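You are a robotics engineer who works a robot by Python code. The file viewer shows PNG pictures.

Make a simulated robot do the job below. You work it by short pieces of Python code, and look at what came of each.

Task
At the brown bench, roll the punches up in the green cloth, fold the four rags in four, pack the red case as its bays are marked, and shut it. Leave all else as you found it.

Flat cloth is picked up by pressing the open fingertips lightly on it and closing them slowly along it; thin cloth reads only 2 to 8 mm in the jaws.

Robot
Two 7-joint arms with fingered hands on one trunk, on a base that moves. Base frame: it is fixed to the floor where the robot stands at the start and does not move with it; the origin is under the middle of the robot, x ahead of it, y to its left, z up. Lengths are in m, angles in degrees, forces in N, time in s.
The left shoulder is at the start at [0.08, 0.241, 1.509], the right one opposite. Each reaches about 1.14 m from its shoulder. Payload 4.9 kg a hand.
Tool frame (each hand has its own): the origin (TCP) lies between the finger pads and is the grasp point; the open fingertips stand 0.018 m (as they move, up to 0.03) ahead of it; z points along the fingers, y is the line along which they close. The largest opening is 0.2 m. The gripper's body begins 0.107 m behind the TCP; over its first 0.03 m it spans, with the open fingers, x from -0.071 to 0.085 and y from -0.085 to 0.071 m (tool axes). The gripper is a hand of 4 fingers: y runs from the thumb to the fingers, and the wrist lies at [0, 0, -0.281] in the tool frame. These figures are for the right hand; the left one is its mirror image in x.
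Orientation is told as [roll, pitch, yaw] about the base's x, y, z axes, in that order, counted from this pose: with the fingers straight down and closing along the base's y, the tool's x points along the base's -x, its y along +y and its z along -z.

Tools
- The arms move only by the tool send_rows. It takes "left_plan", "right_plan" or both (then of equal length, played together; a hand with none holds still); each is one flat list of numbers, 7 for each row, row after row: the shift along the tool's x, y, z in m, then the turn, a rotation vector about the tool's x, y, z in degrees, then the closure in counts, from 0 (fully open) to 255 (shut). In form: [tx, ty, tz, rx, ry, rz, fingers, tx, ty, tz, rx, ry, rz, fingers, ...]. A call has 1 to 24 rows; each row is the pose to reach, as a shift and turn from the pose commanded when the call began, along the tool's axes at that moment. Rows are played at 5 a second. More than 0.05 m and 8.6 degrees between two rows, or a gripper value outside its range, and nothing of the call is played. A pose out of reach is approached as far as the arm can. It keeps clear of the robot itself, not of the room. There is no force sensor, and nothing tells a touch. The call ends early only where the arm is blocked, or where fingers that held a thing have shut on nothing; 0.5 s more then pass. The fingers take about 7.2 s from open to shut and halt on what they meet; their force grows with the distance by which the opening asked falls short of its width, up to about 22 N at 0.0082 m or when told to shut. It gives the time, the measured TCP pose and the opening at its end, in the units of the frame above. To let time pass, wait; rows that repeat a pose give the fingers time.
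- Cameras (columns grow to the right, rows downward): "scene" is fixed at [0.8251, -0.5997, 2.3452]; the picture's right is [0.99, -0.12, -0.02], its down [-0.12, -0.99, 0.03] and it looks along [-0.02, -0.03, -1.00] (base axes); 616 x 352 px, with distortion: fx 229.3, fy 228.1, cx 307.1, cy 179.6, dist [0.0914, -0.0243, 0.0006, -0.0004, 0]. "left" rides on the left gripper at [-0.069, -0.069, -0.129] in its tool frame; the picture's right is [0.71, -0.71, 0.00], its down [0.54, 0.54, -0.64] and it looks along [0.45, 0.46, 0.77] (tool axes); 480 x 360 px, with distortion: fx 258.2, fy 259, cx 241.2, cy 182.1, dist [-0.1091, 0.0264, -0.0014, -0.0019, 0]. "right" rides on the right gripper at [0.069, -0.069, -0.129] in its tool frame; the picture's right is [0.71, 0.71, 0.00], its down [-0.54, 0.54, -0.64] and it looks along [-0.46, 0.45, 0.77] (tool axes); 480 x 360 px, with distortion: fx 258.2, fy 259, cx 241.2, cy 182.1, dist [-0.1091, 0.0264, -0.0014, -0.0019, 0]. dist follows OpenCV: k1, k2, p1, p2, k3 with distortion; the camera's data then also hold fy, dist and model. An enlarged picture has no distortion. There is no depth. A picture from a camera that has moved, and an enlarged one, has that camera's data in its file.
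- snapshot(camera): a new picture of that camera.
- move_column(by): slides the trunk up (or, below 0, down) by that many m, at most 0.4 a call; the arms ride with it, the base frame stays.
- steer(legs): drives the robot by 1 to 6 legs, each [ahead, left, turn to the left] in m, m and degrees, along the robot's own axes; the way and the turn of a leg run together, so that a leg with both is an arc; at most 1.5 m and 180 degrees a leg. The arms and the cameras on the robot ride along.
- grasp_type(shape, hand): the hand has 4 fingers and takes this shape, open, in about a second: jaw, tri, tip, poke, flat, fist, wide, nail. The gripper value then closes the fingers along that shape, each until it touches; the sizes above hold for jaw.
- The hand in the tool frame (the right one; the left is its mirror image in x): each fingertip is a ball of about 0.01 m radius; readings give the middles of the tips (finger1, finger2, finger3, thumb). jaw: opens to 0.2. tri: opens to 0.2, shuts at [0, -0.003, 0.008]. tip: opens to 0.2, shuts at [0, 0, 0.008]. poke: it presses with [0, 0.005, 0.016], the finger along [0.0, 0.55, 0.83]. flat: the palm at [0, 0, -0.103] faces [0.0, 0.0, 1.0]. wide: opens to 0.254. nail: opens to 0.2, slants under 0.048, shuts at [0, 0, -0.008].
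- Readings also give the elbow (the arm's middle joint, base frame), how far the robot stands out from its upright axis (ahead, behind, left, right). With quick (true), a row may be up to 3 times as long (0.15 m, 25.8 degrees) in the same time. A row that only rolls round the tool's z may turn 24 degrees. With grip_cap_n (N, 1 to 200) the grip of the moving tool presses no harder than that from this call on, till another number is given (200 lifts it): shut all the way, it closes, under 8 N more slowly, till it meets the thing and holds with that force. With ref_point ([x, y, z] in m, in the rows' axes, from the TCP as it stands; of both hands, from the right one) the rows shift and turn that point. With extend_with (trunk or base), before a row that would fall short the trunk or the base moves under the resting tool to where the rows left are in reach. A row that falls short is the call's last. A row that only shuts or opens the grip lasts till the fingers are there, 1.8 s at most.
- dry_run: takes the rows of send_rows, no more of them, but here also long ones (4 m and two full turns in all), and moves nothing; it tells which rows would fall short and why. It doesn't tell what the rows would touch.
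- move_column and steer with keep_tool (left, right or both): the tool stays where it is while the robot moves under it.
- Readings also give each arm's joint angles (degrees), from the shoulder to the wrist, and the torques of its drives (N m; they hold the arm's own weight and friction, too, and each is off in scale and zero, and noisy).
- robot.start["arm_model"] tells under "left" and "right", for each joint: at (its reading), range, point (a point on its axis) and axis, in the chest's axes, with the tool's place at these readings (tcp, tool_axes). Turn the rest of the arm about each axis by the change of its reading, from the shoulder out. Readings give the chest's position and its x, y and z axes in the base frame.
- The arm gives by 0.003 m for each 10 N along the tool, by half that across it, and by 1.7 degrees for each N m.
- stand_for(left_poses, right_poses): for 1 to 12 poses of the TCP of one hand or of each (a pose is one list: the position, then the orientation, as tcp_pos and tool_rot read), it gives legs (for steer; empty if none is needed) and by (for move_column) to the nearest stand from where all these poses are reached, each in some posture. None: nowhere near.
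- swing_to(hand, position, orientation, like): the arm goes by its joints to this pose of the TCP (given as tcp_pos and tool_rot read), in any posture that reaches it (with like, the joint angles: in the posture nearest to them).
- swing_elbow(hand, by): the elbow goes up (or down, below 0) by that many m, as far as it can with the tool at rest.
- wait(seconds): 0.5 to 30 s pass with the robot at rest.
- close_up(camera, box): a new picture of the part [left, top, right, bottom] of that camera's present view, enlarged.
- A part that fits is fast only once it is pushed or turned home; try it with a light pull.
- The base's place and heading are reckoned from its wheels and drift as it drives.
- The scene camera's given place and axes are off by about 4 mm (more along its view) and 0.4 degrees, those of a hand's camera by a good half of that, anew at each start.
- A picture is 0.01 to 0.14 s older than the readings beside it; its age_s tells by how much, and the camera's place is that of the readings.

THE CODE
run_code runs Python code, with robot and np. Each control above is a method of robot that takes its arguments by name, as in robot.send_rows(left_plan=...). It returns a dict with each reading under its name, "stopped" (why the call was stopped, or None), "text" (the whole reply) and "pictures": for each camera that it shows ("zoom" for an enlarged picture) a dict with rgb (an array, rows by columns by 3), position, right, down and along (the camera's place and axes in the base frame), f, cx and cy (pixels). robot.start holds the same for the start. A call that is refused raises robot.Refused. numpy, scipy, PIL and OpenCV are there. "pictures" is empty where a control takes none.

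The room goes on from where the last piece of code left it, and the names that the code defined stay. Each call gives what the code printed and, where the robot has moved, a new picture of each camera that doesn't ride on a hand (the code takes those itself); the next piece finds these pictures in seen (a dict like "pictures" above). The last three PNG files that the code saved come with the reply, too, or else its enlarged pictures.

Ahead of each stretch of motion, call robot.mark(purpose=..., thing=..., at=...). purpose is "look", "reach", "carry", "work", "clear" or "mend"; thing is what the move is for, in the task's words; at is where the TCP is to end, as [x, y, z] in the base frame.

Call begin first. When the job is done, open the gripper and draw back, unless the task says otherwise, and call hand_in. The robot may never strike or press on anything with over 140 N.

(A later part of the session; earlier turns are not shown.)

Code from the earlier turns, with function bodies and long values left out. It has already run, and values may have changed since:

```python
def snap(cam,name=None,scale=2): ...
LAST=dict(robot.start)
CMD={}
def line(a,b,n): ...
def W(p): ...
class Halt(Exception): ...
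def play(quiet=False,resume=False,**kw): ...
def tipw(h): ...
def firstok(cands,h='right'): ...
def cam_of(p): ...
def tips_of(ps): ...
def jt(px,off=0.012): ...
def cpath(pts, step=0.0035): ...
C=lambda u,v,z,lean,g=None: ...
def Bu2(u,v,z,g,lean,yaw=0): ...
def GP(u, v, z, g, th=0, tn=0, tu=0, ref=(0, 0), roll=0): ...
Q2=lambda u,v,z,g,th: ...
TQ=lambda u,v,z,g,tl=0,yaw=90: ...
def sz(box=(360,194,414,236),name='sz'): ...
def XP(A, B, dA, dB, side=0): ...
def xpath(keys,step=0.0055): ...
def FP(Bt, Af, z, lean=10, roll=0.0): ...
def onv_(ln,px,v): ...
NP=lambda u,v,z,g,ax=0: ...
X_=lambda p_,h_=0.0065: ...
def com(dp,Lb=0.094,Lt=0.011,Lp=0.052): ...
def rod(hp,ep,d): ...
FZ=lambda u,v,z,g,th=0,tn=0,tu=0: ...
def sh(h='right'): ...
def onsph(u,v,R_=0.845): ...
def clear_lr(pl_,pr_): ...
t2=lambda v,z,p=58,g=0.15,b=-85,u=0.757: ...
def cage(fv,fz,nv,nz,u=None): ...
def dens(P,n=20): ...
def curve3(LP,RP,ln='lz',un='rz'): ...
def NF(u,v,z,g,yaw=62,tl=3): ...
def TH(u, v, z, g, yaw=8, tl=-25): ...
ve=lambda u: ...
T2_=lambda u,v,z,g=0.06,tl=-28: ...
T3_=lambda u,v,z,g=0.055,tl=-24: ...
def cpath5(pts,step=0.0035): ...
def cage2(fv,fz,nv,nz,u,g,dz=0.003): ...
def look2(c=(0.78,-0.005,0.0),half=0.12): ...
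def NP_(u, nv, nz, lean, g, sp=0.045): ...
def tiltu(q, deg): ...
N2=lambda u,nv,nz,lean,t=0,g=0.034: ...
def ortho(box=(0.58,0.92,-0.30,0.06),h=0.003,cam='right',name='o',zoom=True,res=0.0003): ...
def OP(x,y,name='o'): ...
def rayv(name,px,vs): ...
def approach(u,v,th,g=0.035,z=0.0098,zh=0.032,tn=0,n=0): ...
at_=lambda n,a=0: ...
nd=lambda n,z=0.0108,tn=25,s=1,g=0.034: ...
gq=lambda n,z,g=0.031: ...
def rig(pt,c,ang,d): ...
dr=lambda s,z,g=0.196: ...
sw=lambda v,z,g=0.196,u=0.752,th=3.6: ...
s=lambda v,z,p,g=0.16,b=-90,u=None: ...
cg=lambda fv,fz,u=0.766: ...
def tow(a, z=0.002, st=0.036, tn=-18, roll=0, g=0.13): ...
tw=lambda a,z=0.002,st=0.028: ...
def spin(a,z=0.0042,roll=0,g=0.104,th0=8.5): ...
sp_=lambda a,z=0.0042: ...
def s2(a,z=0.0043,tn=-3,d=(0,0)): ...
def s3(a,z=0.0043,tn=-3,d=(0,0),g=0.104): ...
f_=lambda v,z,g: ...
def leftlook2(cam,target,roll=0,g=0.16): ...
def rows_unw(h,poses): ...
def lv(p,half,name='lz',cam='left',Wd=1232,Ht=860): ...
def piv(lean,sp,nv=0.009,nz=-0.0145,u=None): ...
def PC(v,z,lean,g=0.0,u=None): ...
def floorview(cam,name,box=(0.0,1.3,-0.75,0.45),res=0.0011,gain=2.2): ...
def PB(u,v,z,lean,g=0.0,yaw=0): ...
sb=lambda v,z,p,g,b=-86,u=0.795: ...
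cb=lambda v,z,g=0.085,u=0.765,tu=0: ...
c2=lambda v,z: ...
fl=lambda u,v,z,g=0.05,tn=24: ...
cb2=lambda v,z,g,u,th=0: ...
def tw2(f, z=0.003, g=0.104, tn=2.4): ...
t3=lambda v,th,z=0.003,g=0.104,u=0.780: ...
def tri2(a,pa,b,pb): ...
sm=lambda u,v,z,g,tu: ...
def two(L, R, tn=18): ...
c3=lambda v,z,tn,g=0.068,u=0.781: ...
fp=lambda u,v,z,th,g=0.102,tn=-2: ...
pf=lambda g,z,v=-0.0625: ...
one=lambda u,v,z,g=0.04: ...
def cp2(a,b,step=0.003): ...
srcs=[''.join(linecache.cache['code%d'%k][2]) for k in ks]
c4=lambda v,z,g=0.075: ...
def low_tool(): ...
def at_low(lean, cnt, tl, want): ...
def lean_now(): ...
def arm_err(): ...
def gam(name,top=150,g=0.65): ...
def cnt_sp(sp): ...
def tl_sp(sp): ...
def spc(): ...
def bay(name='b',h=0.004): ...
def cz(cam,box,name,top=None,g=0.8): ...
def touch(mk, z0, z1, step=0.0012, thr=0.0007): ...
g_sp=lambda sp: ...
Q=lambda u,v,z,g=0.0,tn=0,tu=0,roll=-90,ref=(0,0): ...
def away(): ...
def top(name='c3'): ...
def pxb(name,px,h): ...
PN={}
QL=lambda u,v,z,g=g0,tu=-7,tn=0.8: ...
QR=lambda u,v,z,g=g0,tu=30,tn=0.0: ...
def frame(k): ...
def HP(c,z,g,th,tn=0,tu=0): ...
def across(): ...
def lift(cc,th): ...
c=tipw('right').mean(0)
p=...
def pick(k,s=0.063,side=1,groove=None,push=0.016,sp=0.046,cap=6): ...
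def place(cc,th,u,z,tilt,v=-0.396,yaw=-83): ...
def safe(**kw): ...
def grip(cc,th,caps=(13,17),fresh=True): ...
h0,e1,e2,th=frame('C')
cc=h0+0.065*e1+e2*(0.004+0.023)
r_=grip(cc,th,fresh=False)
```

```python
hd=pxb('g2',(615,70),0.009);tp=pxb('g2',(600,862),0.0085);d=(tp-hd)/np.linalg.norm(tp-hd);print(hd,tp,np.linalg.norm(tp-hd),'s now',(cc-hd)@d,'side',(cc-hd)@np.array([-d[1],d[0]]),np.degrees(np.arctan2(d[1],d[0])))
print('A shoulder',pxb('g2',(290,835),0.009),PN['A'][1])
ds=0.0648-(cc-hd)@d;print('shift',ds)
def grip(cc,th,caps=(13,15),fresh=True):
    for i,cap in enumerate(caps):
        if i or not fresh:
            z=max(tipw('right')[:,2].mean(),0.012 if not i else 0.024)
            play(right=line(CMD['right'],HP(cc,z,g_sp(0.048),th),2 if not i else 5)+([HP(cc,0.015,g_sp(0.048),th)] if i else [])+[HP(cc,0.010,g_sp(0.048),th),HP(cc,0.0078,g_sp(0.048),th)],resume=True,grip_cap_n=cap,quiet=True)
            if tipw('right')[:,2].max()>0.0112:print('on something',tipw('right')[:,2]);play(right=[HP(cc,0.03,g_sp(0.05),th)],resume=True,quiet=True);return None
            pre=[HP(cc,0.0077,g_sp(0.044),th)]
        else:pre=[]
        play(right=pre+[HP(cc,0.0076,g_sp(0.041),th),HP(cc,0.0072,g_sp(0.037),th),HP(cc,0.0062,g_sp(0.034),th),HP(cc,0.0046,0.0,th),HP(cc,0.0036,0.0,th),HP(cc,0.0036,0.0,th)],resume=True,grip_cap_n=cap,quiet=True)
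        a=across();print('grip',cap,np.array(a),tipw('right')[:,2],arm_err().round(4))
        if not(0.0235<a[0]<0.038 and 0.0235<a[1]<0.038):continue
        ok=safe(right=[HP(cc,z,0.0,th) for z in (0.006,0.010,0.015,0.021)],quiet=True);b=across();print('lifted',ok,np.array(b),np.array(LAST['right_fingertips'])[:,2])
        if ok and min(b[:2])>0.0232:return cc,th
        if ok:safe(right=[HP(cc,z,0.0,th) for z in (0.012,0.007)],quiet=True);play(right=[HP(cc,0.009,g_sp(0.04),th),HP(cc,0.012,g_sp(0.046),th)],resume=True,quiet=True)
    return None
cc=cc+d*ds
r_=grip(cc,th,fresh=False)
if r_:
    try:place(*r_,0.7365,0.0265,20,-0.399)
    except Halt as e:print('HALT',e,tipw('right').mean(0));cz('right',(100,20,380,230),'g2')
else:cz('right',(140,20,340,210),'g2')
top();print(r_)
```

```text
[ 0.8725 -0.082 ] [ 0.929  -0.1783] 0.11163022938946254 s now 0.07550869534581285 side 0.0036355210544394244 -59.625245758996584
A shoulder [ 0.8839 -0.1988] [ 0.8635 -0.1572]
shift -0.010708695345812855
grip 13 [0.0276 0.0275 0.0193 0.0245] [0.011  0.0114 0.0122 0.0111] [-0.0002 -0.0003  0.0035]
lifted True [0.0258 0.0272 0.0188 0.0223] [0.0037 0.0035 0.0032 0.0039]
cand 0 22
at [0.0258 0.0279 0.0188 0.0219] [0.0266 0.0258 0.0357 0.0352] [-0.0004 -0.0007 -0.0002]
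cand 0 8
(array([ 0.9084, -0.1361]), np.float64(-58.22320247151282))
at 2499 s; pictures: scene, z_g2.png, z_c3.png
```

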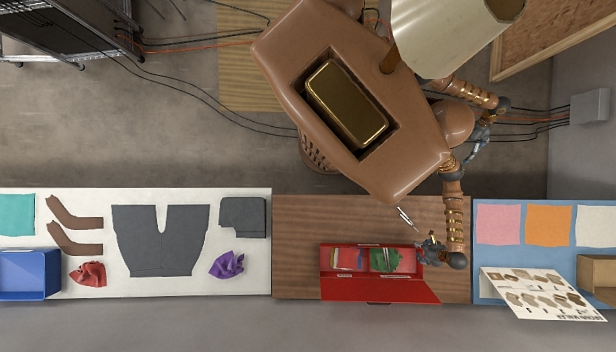

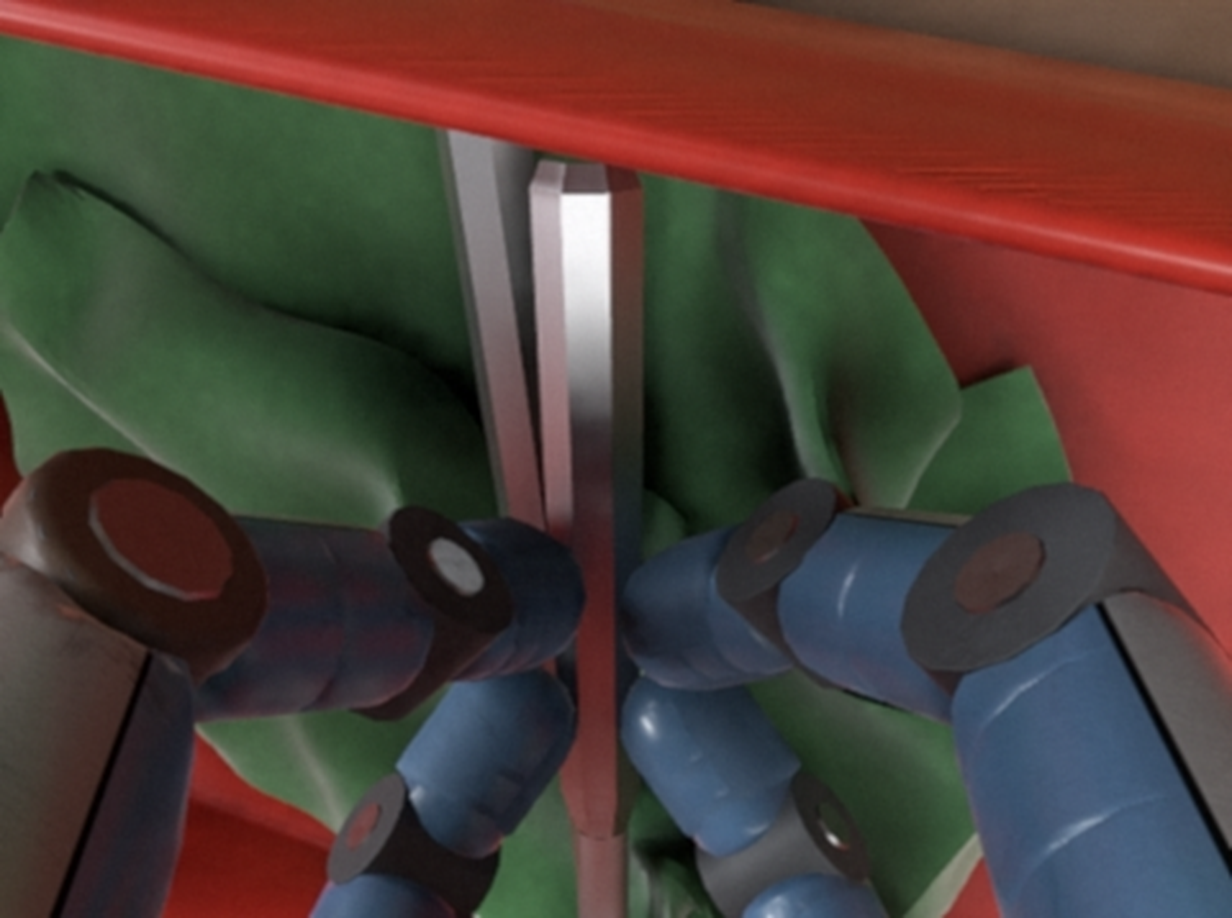

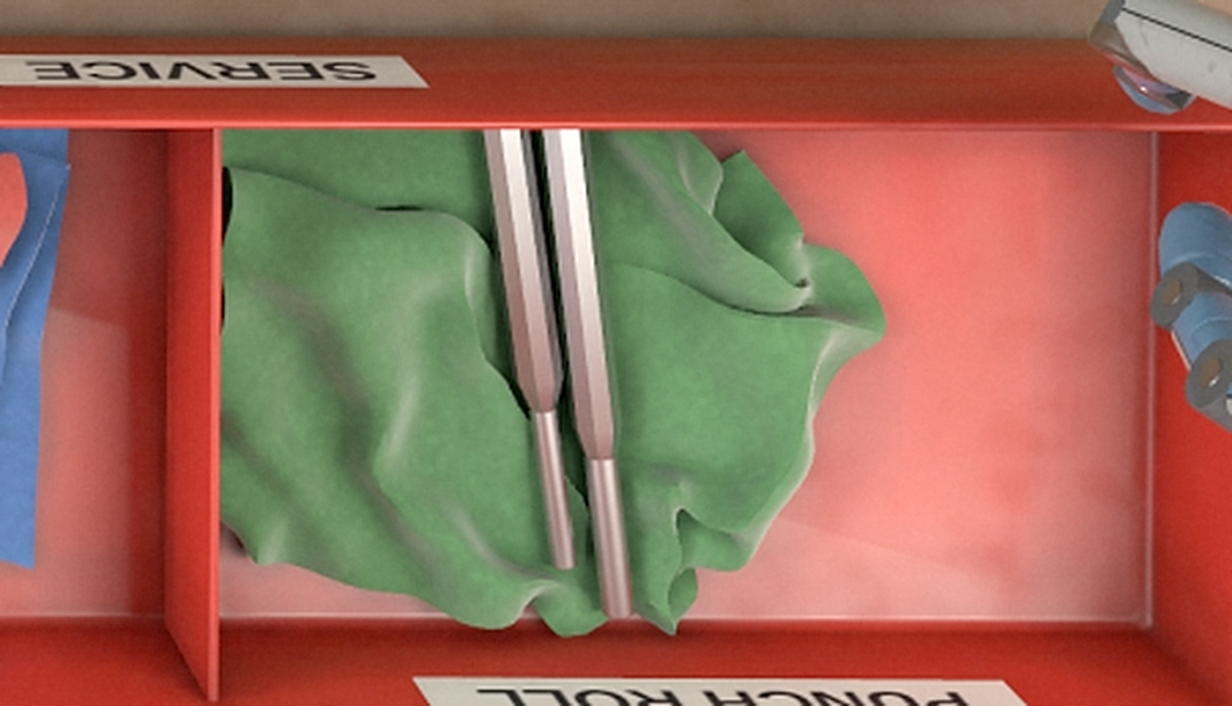

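```python
def pick(k,s=0.057,side=1,groove=None,push=0.016,sp=0.046):
    h0,e1,e2,th=frame(k);c0=h0+s*e1;n=e2*side;g=g_sp(sp)
    at=lambda o,z,g=g,tn=0:HP(c0+n*(o+sp/2),z,g,th,tn)
    o0=-sp/2 if groove is None else -groove
    robot.mark(purpose='reach',thing='punch',at=list(map(float,at(o0,0.0075)[0])))
    if groove is None:tail=[(at(o0,0.02),3),(at(o0,0.0078),4)];oe=o0
    else:oe=o0+push;tail=[(at(o0,0.027),3),(at(o0,0.0192),3),(at(o0+0.005,0.0182),2),(at(o0+0.0095,0.014),2),(at(oe-0.002,0.0095),2),(at(oe,0.0078),2)]
    p=firstok([[(HP((c0+n*(o0+sp/2))*0.6+np.array([0.87,-0.30])*0.4,0.115,g,th-10,t1),3),(at(o0,0.05,g,t2),4)]+tail for t1,t2 in((10,3),(15,6),(20,10))])
    play(right=p,resume=True,grip_cap_n=13,quiet=True);print(k,'down',tipw('right')[:,2],arm_err().round(4))
    cz('right',(140,20,340,210),'g'+k)
    if tipw('right')[:,2].max()>0.0115:return None
    return grip(c0+n*(oe+sp/2),th)
try:
    r_=pick('A',0.057,1,0.0087)
    if r_:
        place(*r_,0.7525,0.0265,20,-0.394)
        r_=pick('B',0.056,1,None,sp=0.05)
        if r_:place(*r_,0.6905,0.0265,-18,-0.394)
except Halt as e:print('HALT',e,tipw('right').mean(0))
snap('right','r');top();print(r_)
```

```text
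cand 0 21
A down [0.0083 0.0081 0.0083 0.0085] [-0.0004  0.0004  0.0003]
grip 13 [0.0255 0.0275 0.0213 0.0245] [0.0127 0.013  0.0121 0.0125] [-0.0001  0.      0.003 ]
lifted True [0.0245 0.0289 0.0209 0.0246] [0.0022 0.0015 0.0013 0.0022]
cand 0 22
STOPPED: stopped in row 19 (right hand): the held thing left the tool; the commanded pose is now the measured one
stopped in row 19 (right hand): the held thing left the tool; the commanded pose is now the measured one
HALT stopped in row 19 (right hand): the held thing left the tool; the commanded pose is now the measured one [ 0.7528 -0.3934  0.0555]
(array([ 0.8557, -0.1038]), np.float64(-48.12973323474922))
at 2511 s; pictures: scene, z_gA.png, s_r.png, z_c3.png
```

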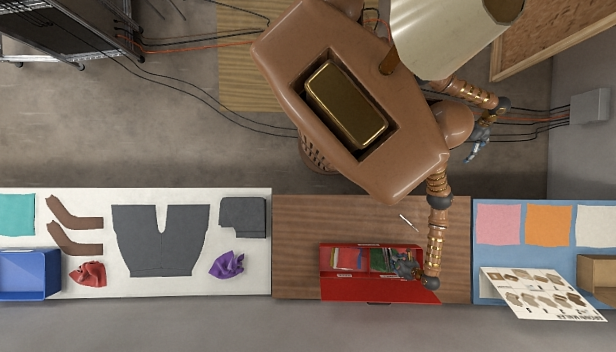

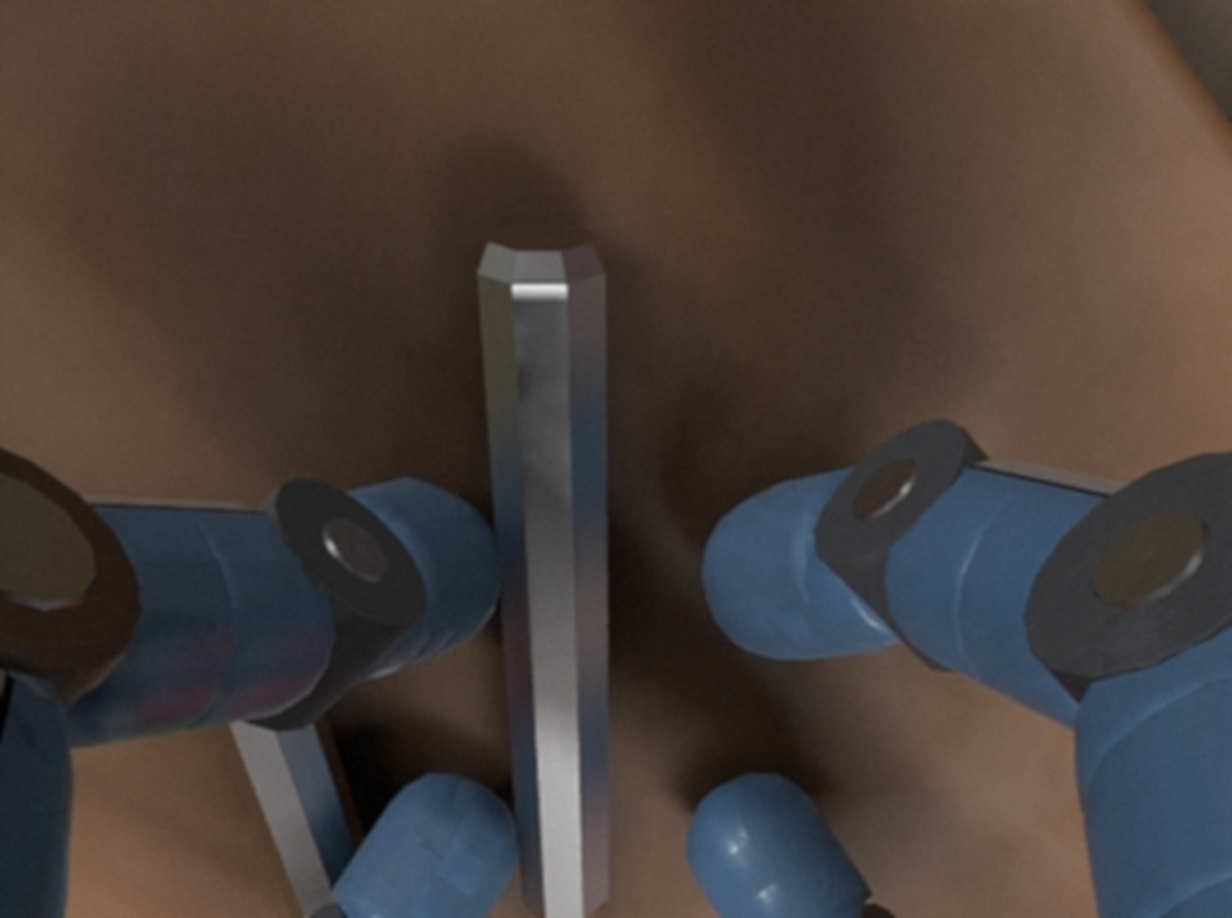

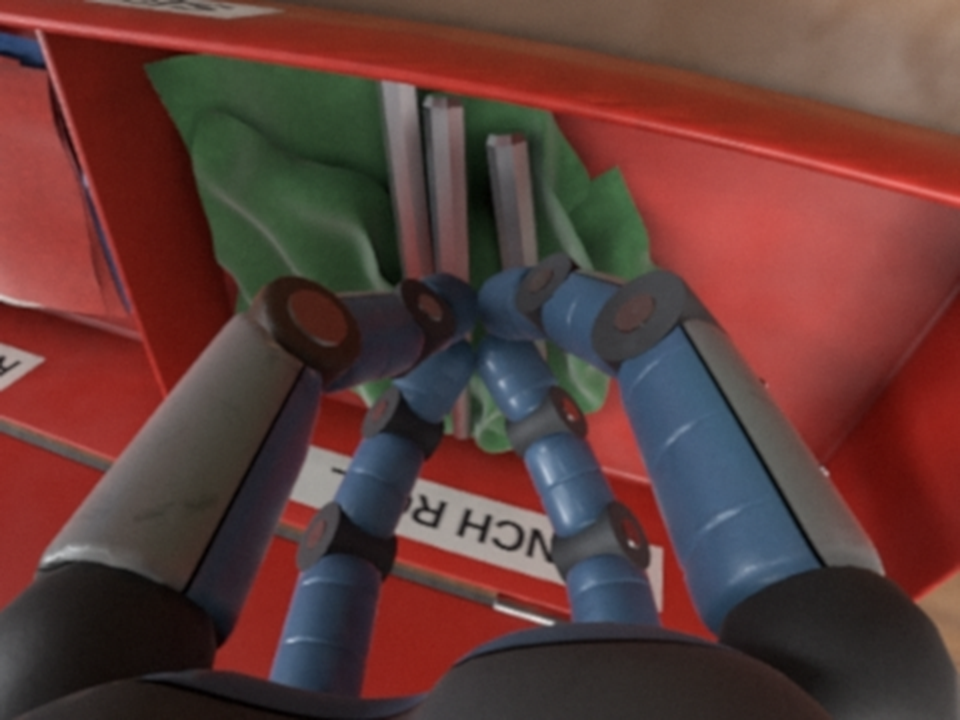

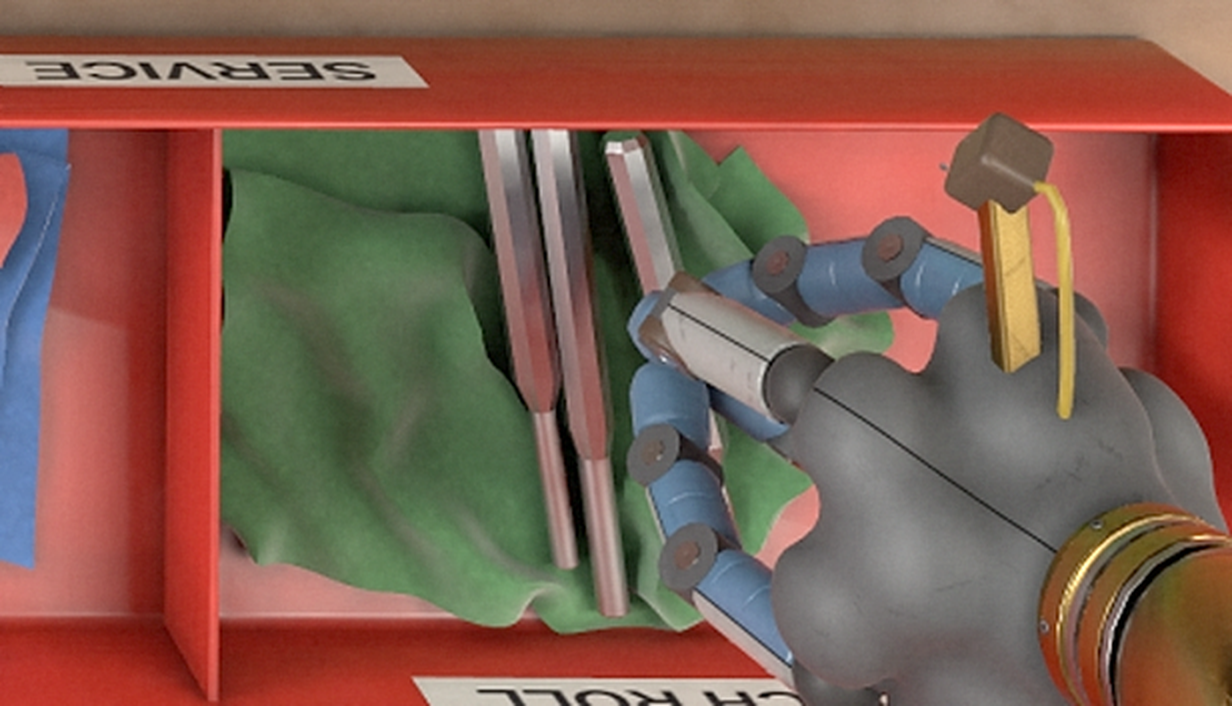

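```python
g0=g_sp(0.058);QY=lambda u,v,z,g=g0,tu=20,yaw=-83,ref=(1,0):GP(u,v,z,g,yaw+90,0,tu,ref,-90)
robot.mark(purpose='mend',thing='punches on the green cloth: close the row',at=list(map(float,QY(0.761,-0.404,0.0155)[0])))
print(tips_of(QY(0.761,-0.404,0.0155)).round(3))
p=firstok([[(QY(0.787,-0.404,0.05),8),(QY(0.787,-0.404,0.016),4),(QY(0.7615,-0.404,0.0155),6),(QY(0.765,-0.404,0.03),2),(QY(0.77,-0.404,0.06),2),(Q(0.79,-0.39,0.13,g_sp(0.05),3,8,-82),3),(Q(0.87,-0.30,0.135,g_sp(0.05),9,3,-72),4)]])
play(right=p,resume=True,grip_cap_n=13,quiet=True);top('c2')
def place(cc,th,u,z,tilt,v=-0.396,yaw=-83):
    q=lambda u,v,z,g=0.0,tn=0,tu=0,y=yaw:Q(u,v,z,g,tn,tu,y)
    robot.mark(purpose='carry',thing='punch onto the green cloth',at=list(map(float,q(u,v,z)[0])))
    mid=np.array([cc[0]*0.7+u*0.3,min(cc[1],-0.17)-0.035])
    p=firstok([[(HP(cc+[0,-0.01],0.065,0,th,t2),2),(HP(mid,0.118,0,th-5,t1),3),(Q(u*0.7+cc[0]*0.3,-0.33,0.128,0,t1*0.6,0,-58),5),(q(u,v-0.002,0.116,0,1,0,-62),4),(q(u,v-0.002,0.082,0,0,tilt*0.3,-64),3),(q(u,v,0.058,0,0,tilt*0.7,-80),3),(q(u,v,z+0.008,0,0,tilt),2),(q(u,v,z,0,0,tilt),2)] for t1,t2 in((8,3),(12,6),(16,9))])
    play(right=p,resume=False,quiet=True);print('at',np.array(across()),tipw('right')[:,2],arm_err().round(4))
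    cz('right',(100,20,380,230),'g2')
    robot.mark(purpose='clear',thing='punch',at=list(map(float,Q(u+0.05,v,0.135)[0])))
    sg=np.sign(tilt) or 1
    play(right=[q(u,v,z,g_sp(0.036),0,tilt),q(u,v,z,g_sp(0.040),0,tilt),q(u,v,z+0.002,g_sp(0.043),0,tilt),q(u+0.002*sg,v,z+0.015,g_sp(0.044),0,tilt),q(u+0.006*sg,v,z+0.04,g_sp(0.044),0,tilt*0.7)],resume=True,grip_cap_n=12,quiet=True)
    p=firstok([[(q(u+0.05,v,0.125,g_sp(0.046),3,2),4),(Q(0.865,-0.385,0.155,0.06,8,16),5)]]);play(right=p,resume=True,quiet=True)
try:
    r_=pick('B',0.063,1,None,sp=0.05)
    if r_:place(*r_,0.6905,0.0265,-18,-0.393)
except Halt as e:print('HALT',e,tipw('right').mean(0))
top();print(r_)
```

```text
[[ 0.757 -0.375  0.016]
 [ 0.765 -0.433  0.016]
 [ 0.71  -0.439  0.035]
 [ 0.703 -0.382  0.035]]
cand 0 29
cand 0 14
B down [0.0074 0.0078 0.0076 0.0078] [-0.0003  0.0002 -0.0001]
grip 13 [0.027  0.0273 0.021  0.0228] [0.0113 0.0115 0.0115 0.0107] [0.0002 0.0003 0.0032]
lifted True [0.0252 0.0255 0.0188 0.0222] [0.0042 0.003  0.004  0.0027]
cand 0 24
at [0.0252 0.0265 0.0188 0.0212] [0.0333 0.0349 0.0256 0.0269] [-0.0002 -0.0002 -0.0005]
cand 0 9
(array([ 0.8579, -0.1721]), np.float64(-43.83069695763508))
at 2535 s; pictures: scene, z_gB.png, z_g2.png, z_c3.png
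```

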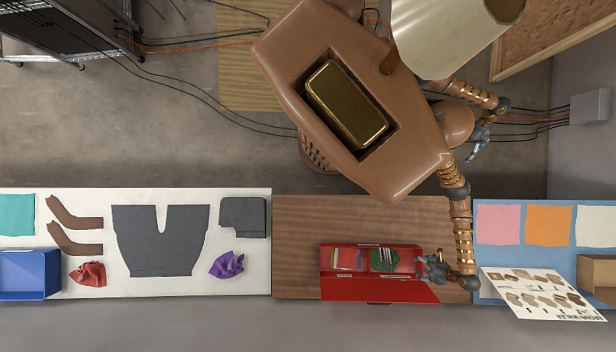

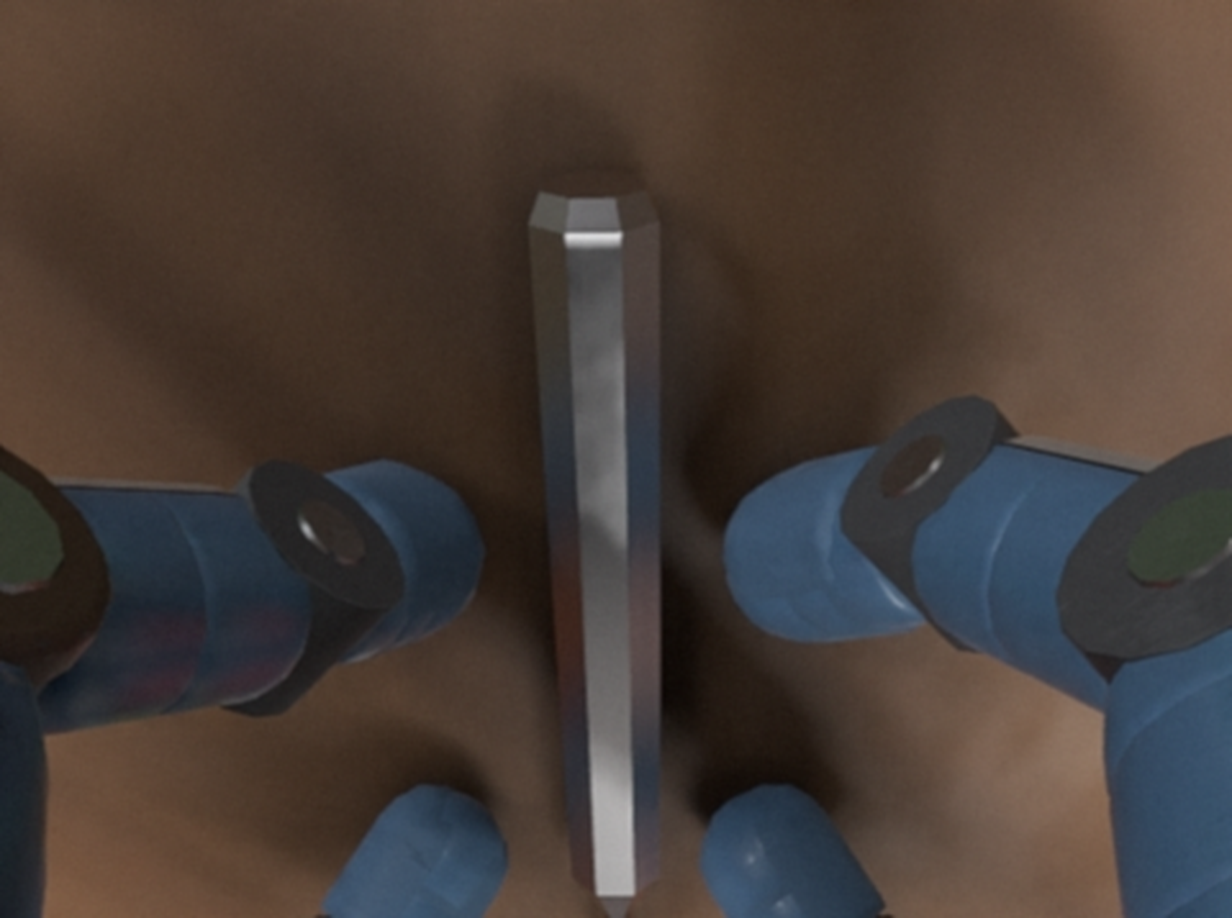

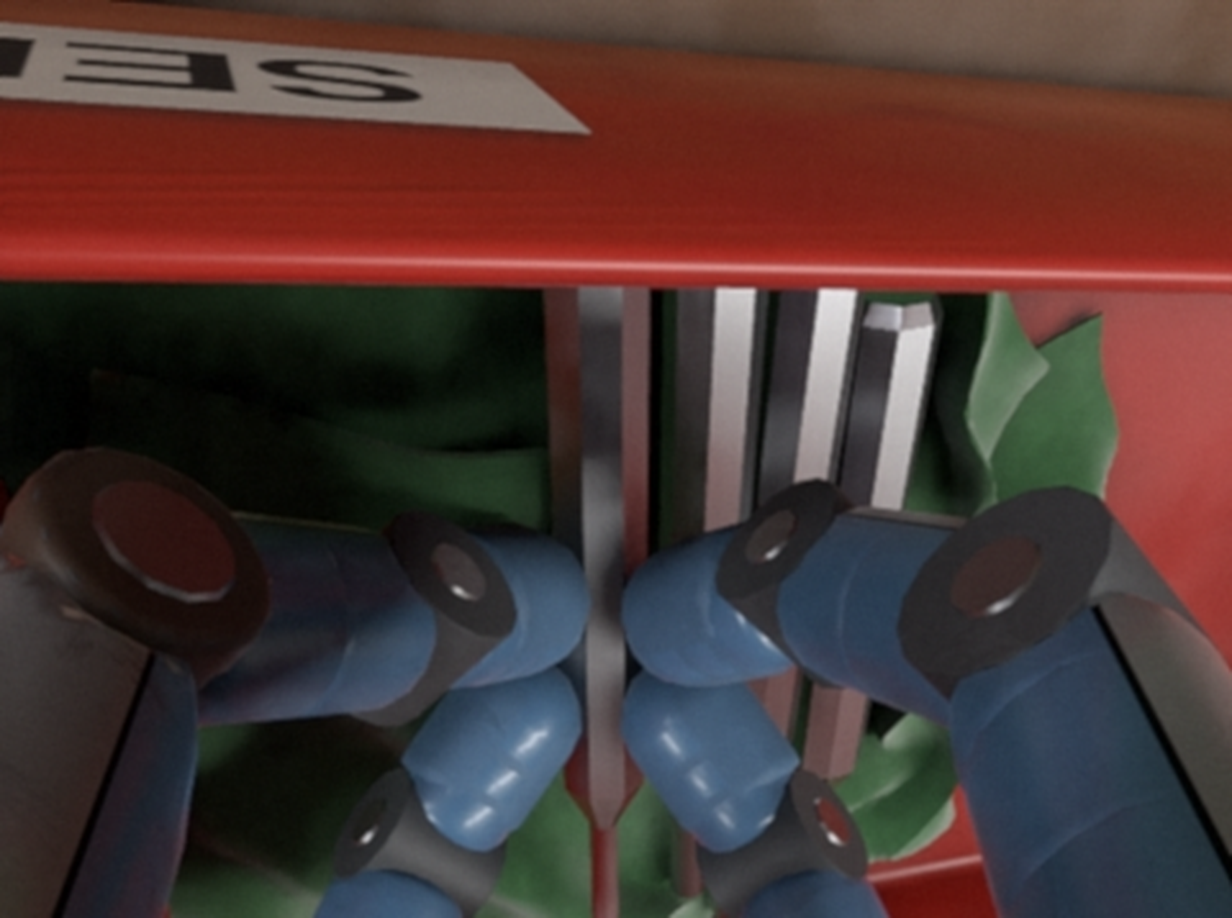

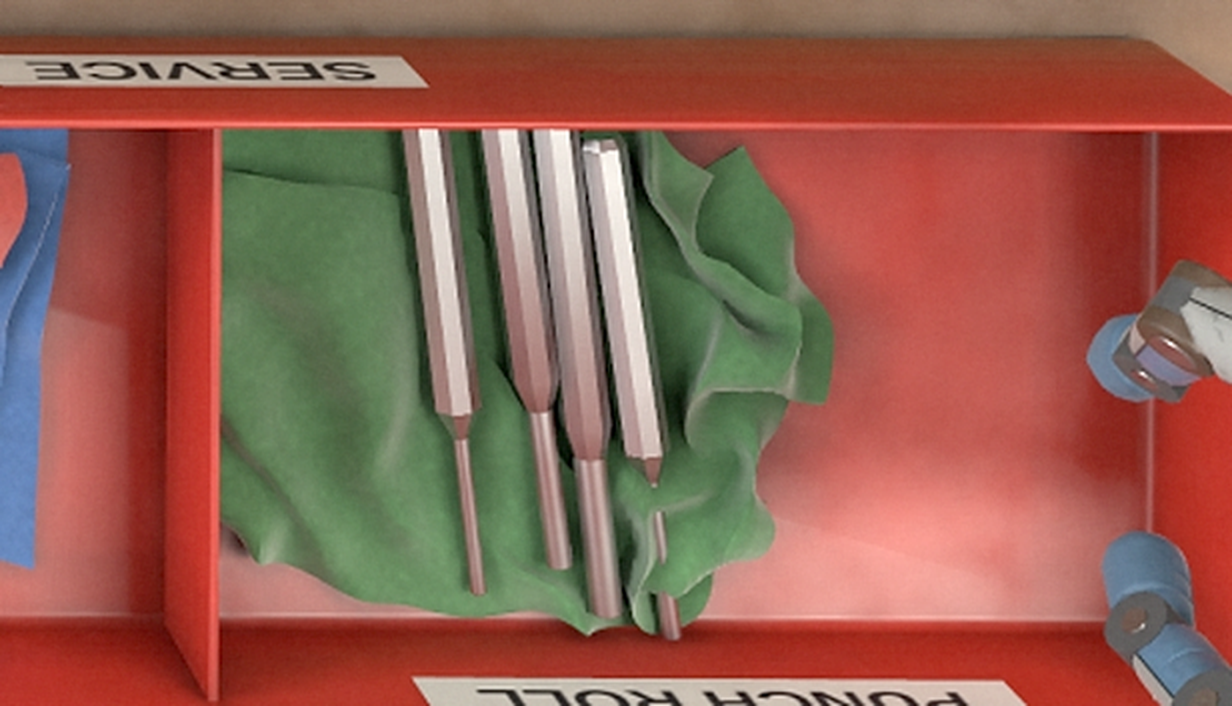

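```python
robot.mark(purpose='reach',thing='green cloth: its right flap',at=list(map(float,Q(0.79,-0.405,0.013)[0])))
p=firstok([[(Q(0.815,-0.405,0.125,g_sp(0.066),3,14),4),(Q(0.805,-0.408,0.07,g_sp(0.066),0,14,-90,(1,0)),4)]])
play(right=p,resume=True,grip_cap_n=22,quiet=True);print(tipw('right'),cam_of(CMD['right']))
snap('right','r');lv([0.755,-0.475,0.012],0.045,'r2','right');gam('r2',150,0.8);ortho((0.66,0.86,-0.52,-0.32),0.008,'right','o',res=0.0002)
```

```text
cand 0 8
[[ 0.8054 -0.3746  0.0701]
 [ 0.8051 -0.4415  0.0701]
 [ 0.7415 -0.4409  0.086 ]
 [ 0.7406 -0.3751  0.0858]] (array([ 0.806, -0.31 ,  0.211]), array([-0.19, -0.64, -0.75]))
at 2537 s; pictures: scene, s_r.png, z_r2.png, z_o.png
```

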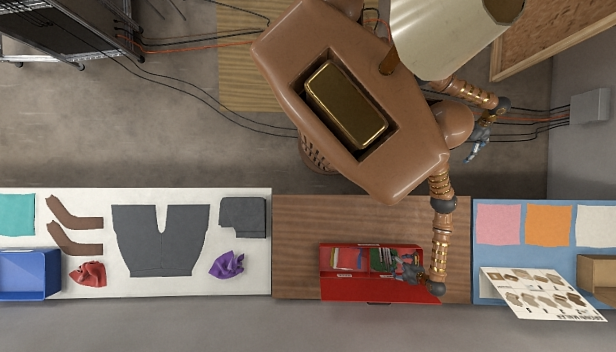

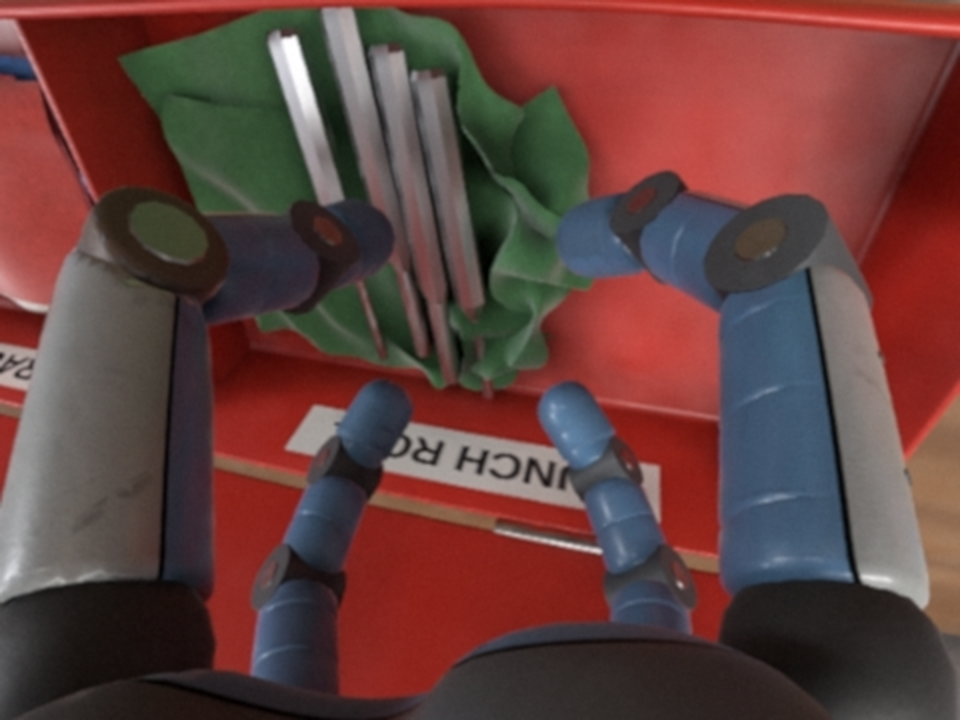

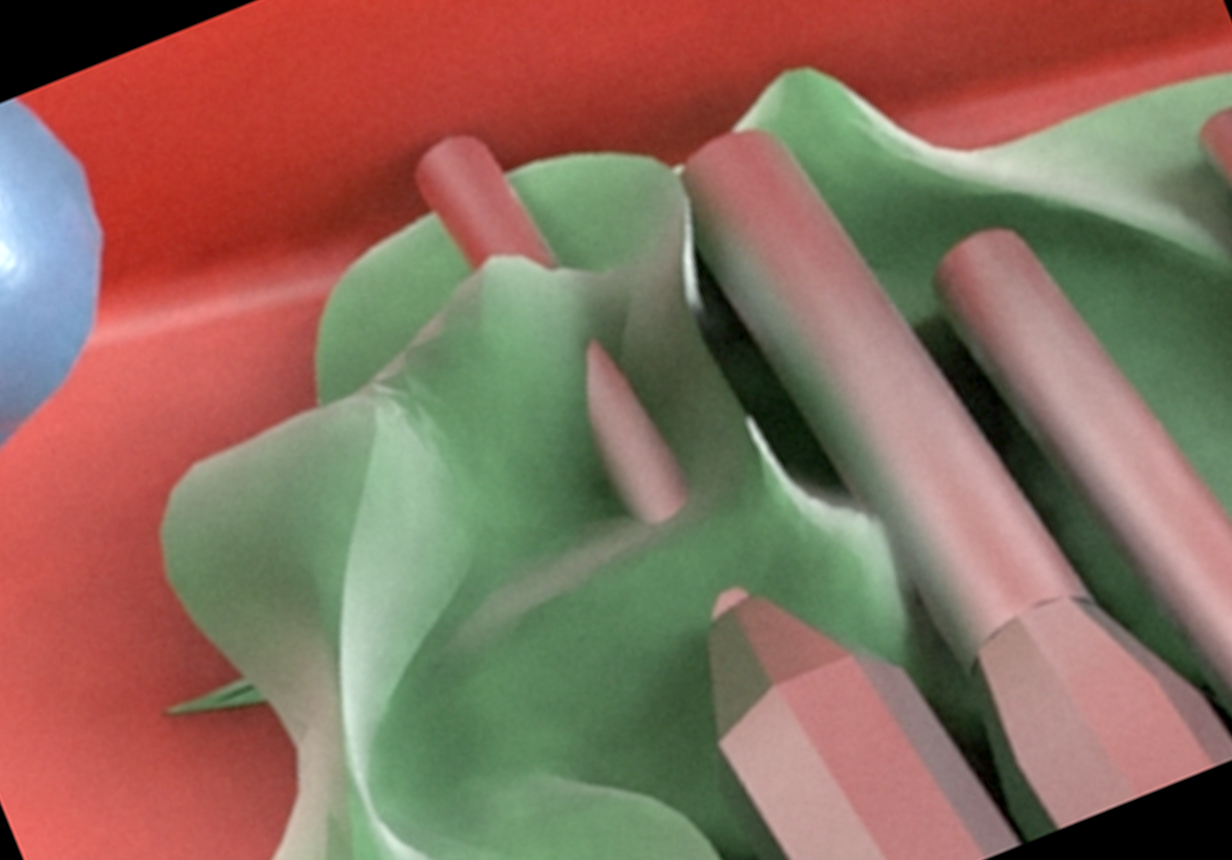

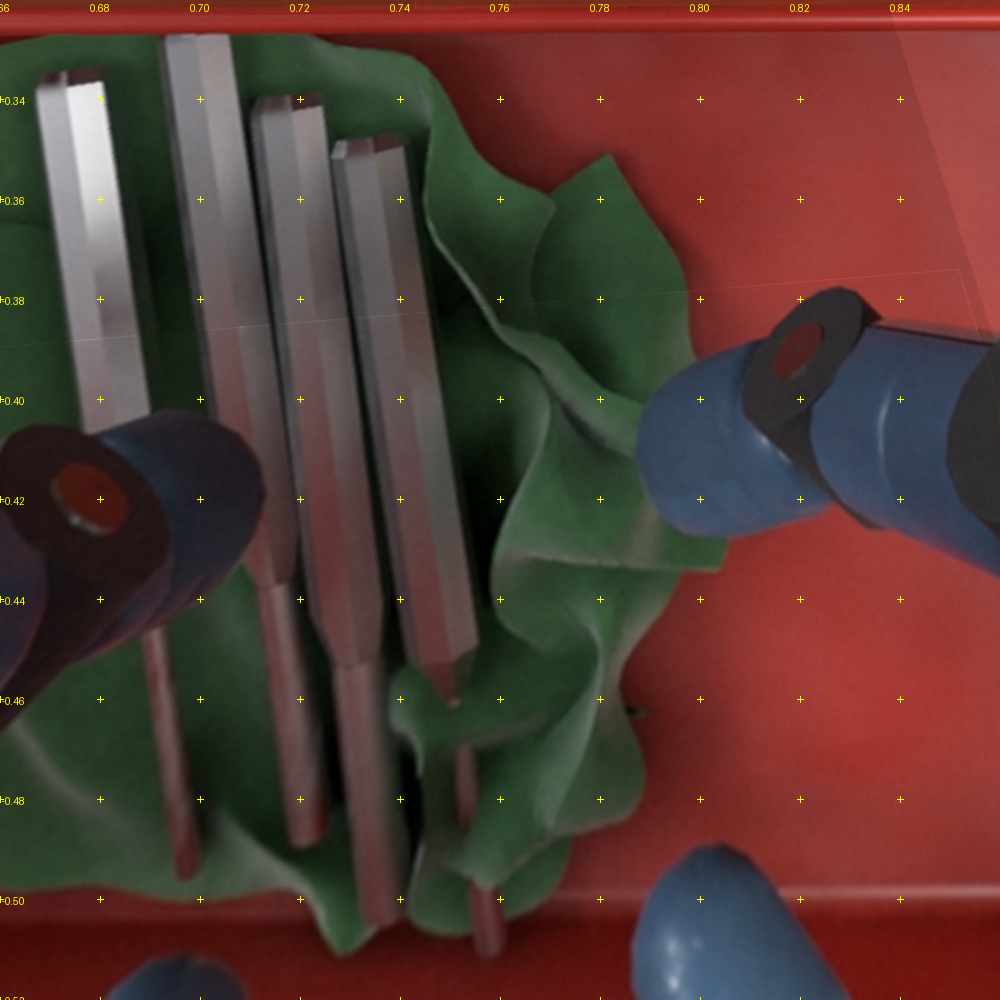

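```python
QR=lambda u,v,z,sp,tu,tn=0.0:Q(u,v,z,max(g_sp(sp),0),tn,tu,-90,(1,0))
p=firstok([[(QR(0.786,-0.4085,0.035,0.063,26),4),(QR(0.783,-0.4085,0.016,0.063,28),3),(QR(0.783,-0.4085,0.0100,0.063,28),3)]])
play(right=p,resume=True,grip_cap_n=22,quiet=True);print(tipw('right'),arm_err().round(4))
p=[QR(0.783+0.009*f,-0.4085,0.0100-0.001*f,0.063-0.045*f,28+4*f) for f in np.linspace(0.085,1,12)]+[QR(0.7905,-0.4085,0.008,0.0134,32)]*2
play(right=p,resume=True,quiet=True);a=across();print(tipw('right'),np.array(a),arm_err().round(4))
cz('right',(140,60,340,240),'g1')
c=tips_of(CMD['right']).mean(0);print(c)
play(right=[Q(c[0]+0.003,c[1],c[2]+0.004,0,0,30),Q(c[0]+0.008,c[1],c[2]+0.009,0,0,26)],resume=True,quiet=True);a=across();print(np.array(a))
if max(a[2],a[3])>0.0168:
    robot.mark(purpose='work',thing='green cloth with the punches: tow it to the middle of the bay',at=list(map(float,Q(0.872,-0.408,0.024)[0])))
    p=firstok([[(Q(0.83,-0.408,0.021,0,0,4),4),(Q(0.872,-0.408,0.023,0,0,-22),4)]])
    if p:play(right=p,resume=True,quiet=True);print(tipw('right'),np.array(across()),arm_err().round(4))
snap('right','r');top()
```

```text
cand 0 10
[[ 0.7823 -0.3768  0.0109]
 [ 0.7832 -0.4397  0.0122]
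 [ 0.7277 -0.4407  0.0409]
 [ 0.7277 -0.3778  0.0401]] [ 0.0007 -0.0004  0.001 ]
[[ 0.79   -0.3984  0.0113]
 [ 0.7896 -0.4214  0.0117]
 [ 0.7753 -0.4183  0.0194]
 [ 0.7759 -0.4002  0.0177]] [0.0156 0.0166 0.0231 0.0181] [ 0.0004 -0.0014  0.0033]
[ 0.7848 -0.4085  0.0116]
[0.0135 0.0104 0.0182 0.013 ]
cand 0 8
[[ 0.8739 -0.3991  0.0255]
 [ 0.8745 -0.4183  0.0259]
 [ 0.8625 -0.4143  0.0207]
 [ 0.8622 -0.4009  0.019 ]] [0.0135 0.0137 0.0192 0.0136] [-0.0033 -0.0004  0.0002]
at 2545 s; pictures: scene, z_g1.png, s_r.png, z_c3.png
```

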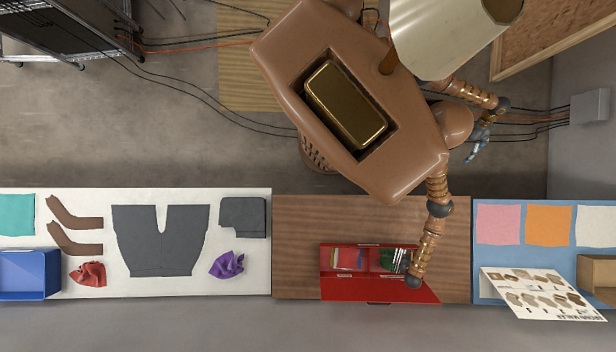

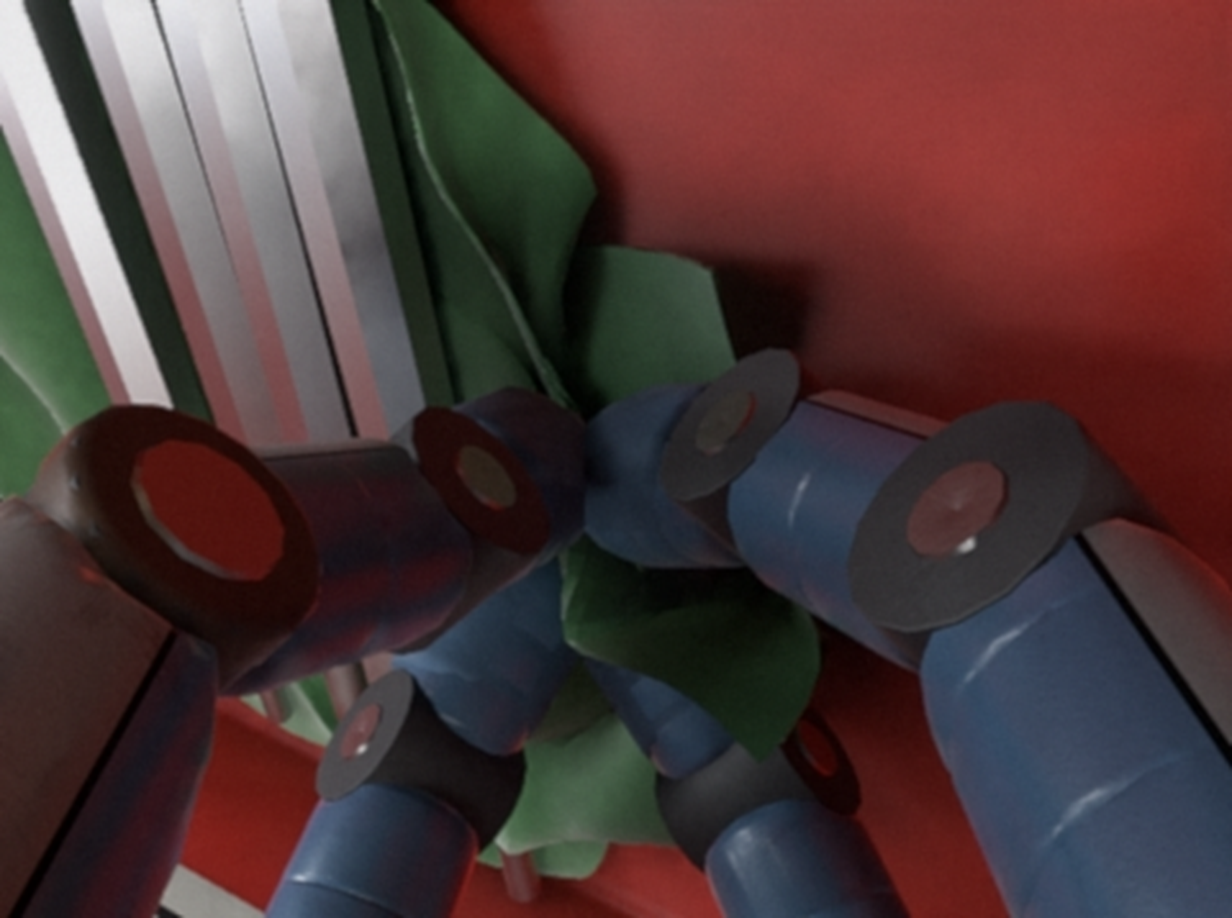

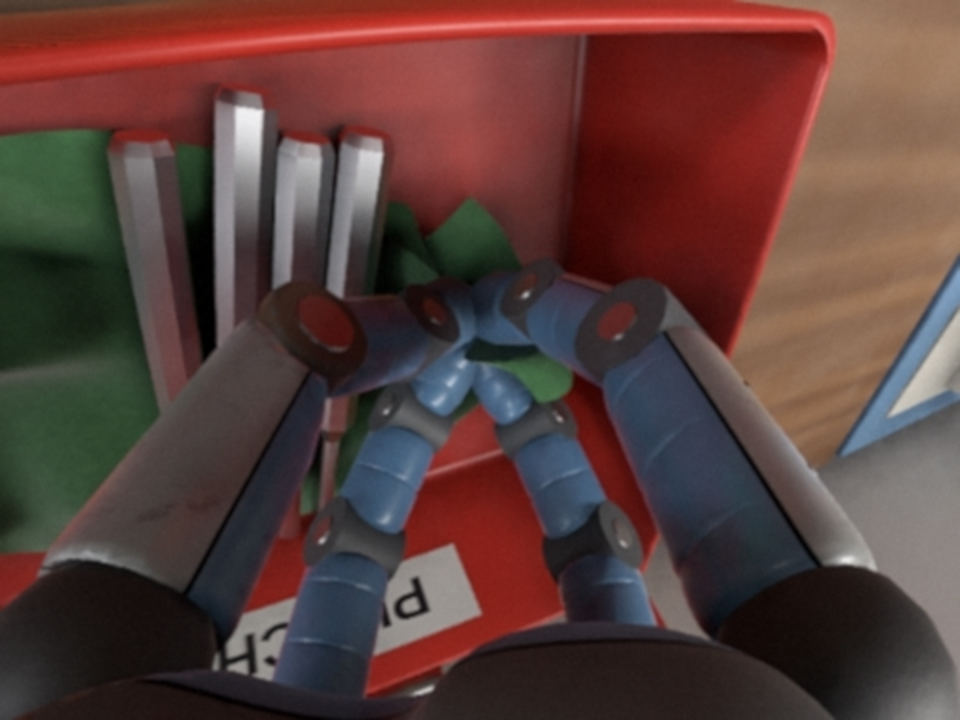

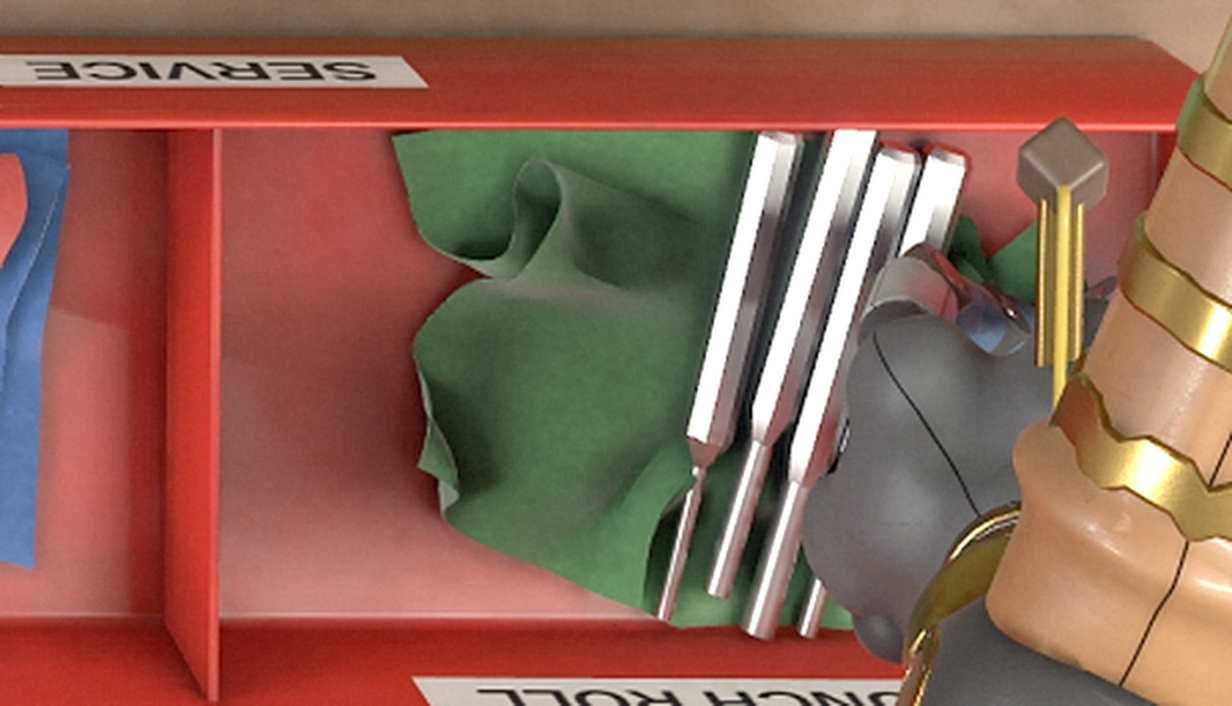

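```python
print(across(),arm_err())
top()
```

```text
(np.float64(0.0135), np.float64(0.0137), np.float64(0.0192), np.float64(0.0136)) [-0.0033 -0.0004  0.0002]
at 2545 s; pictures: z_c3.png
```

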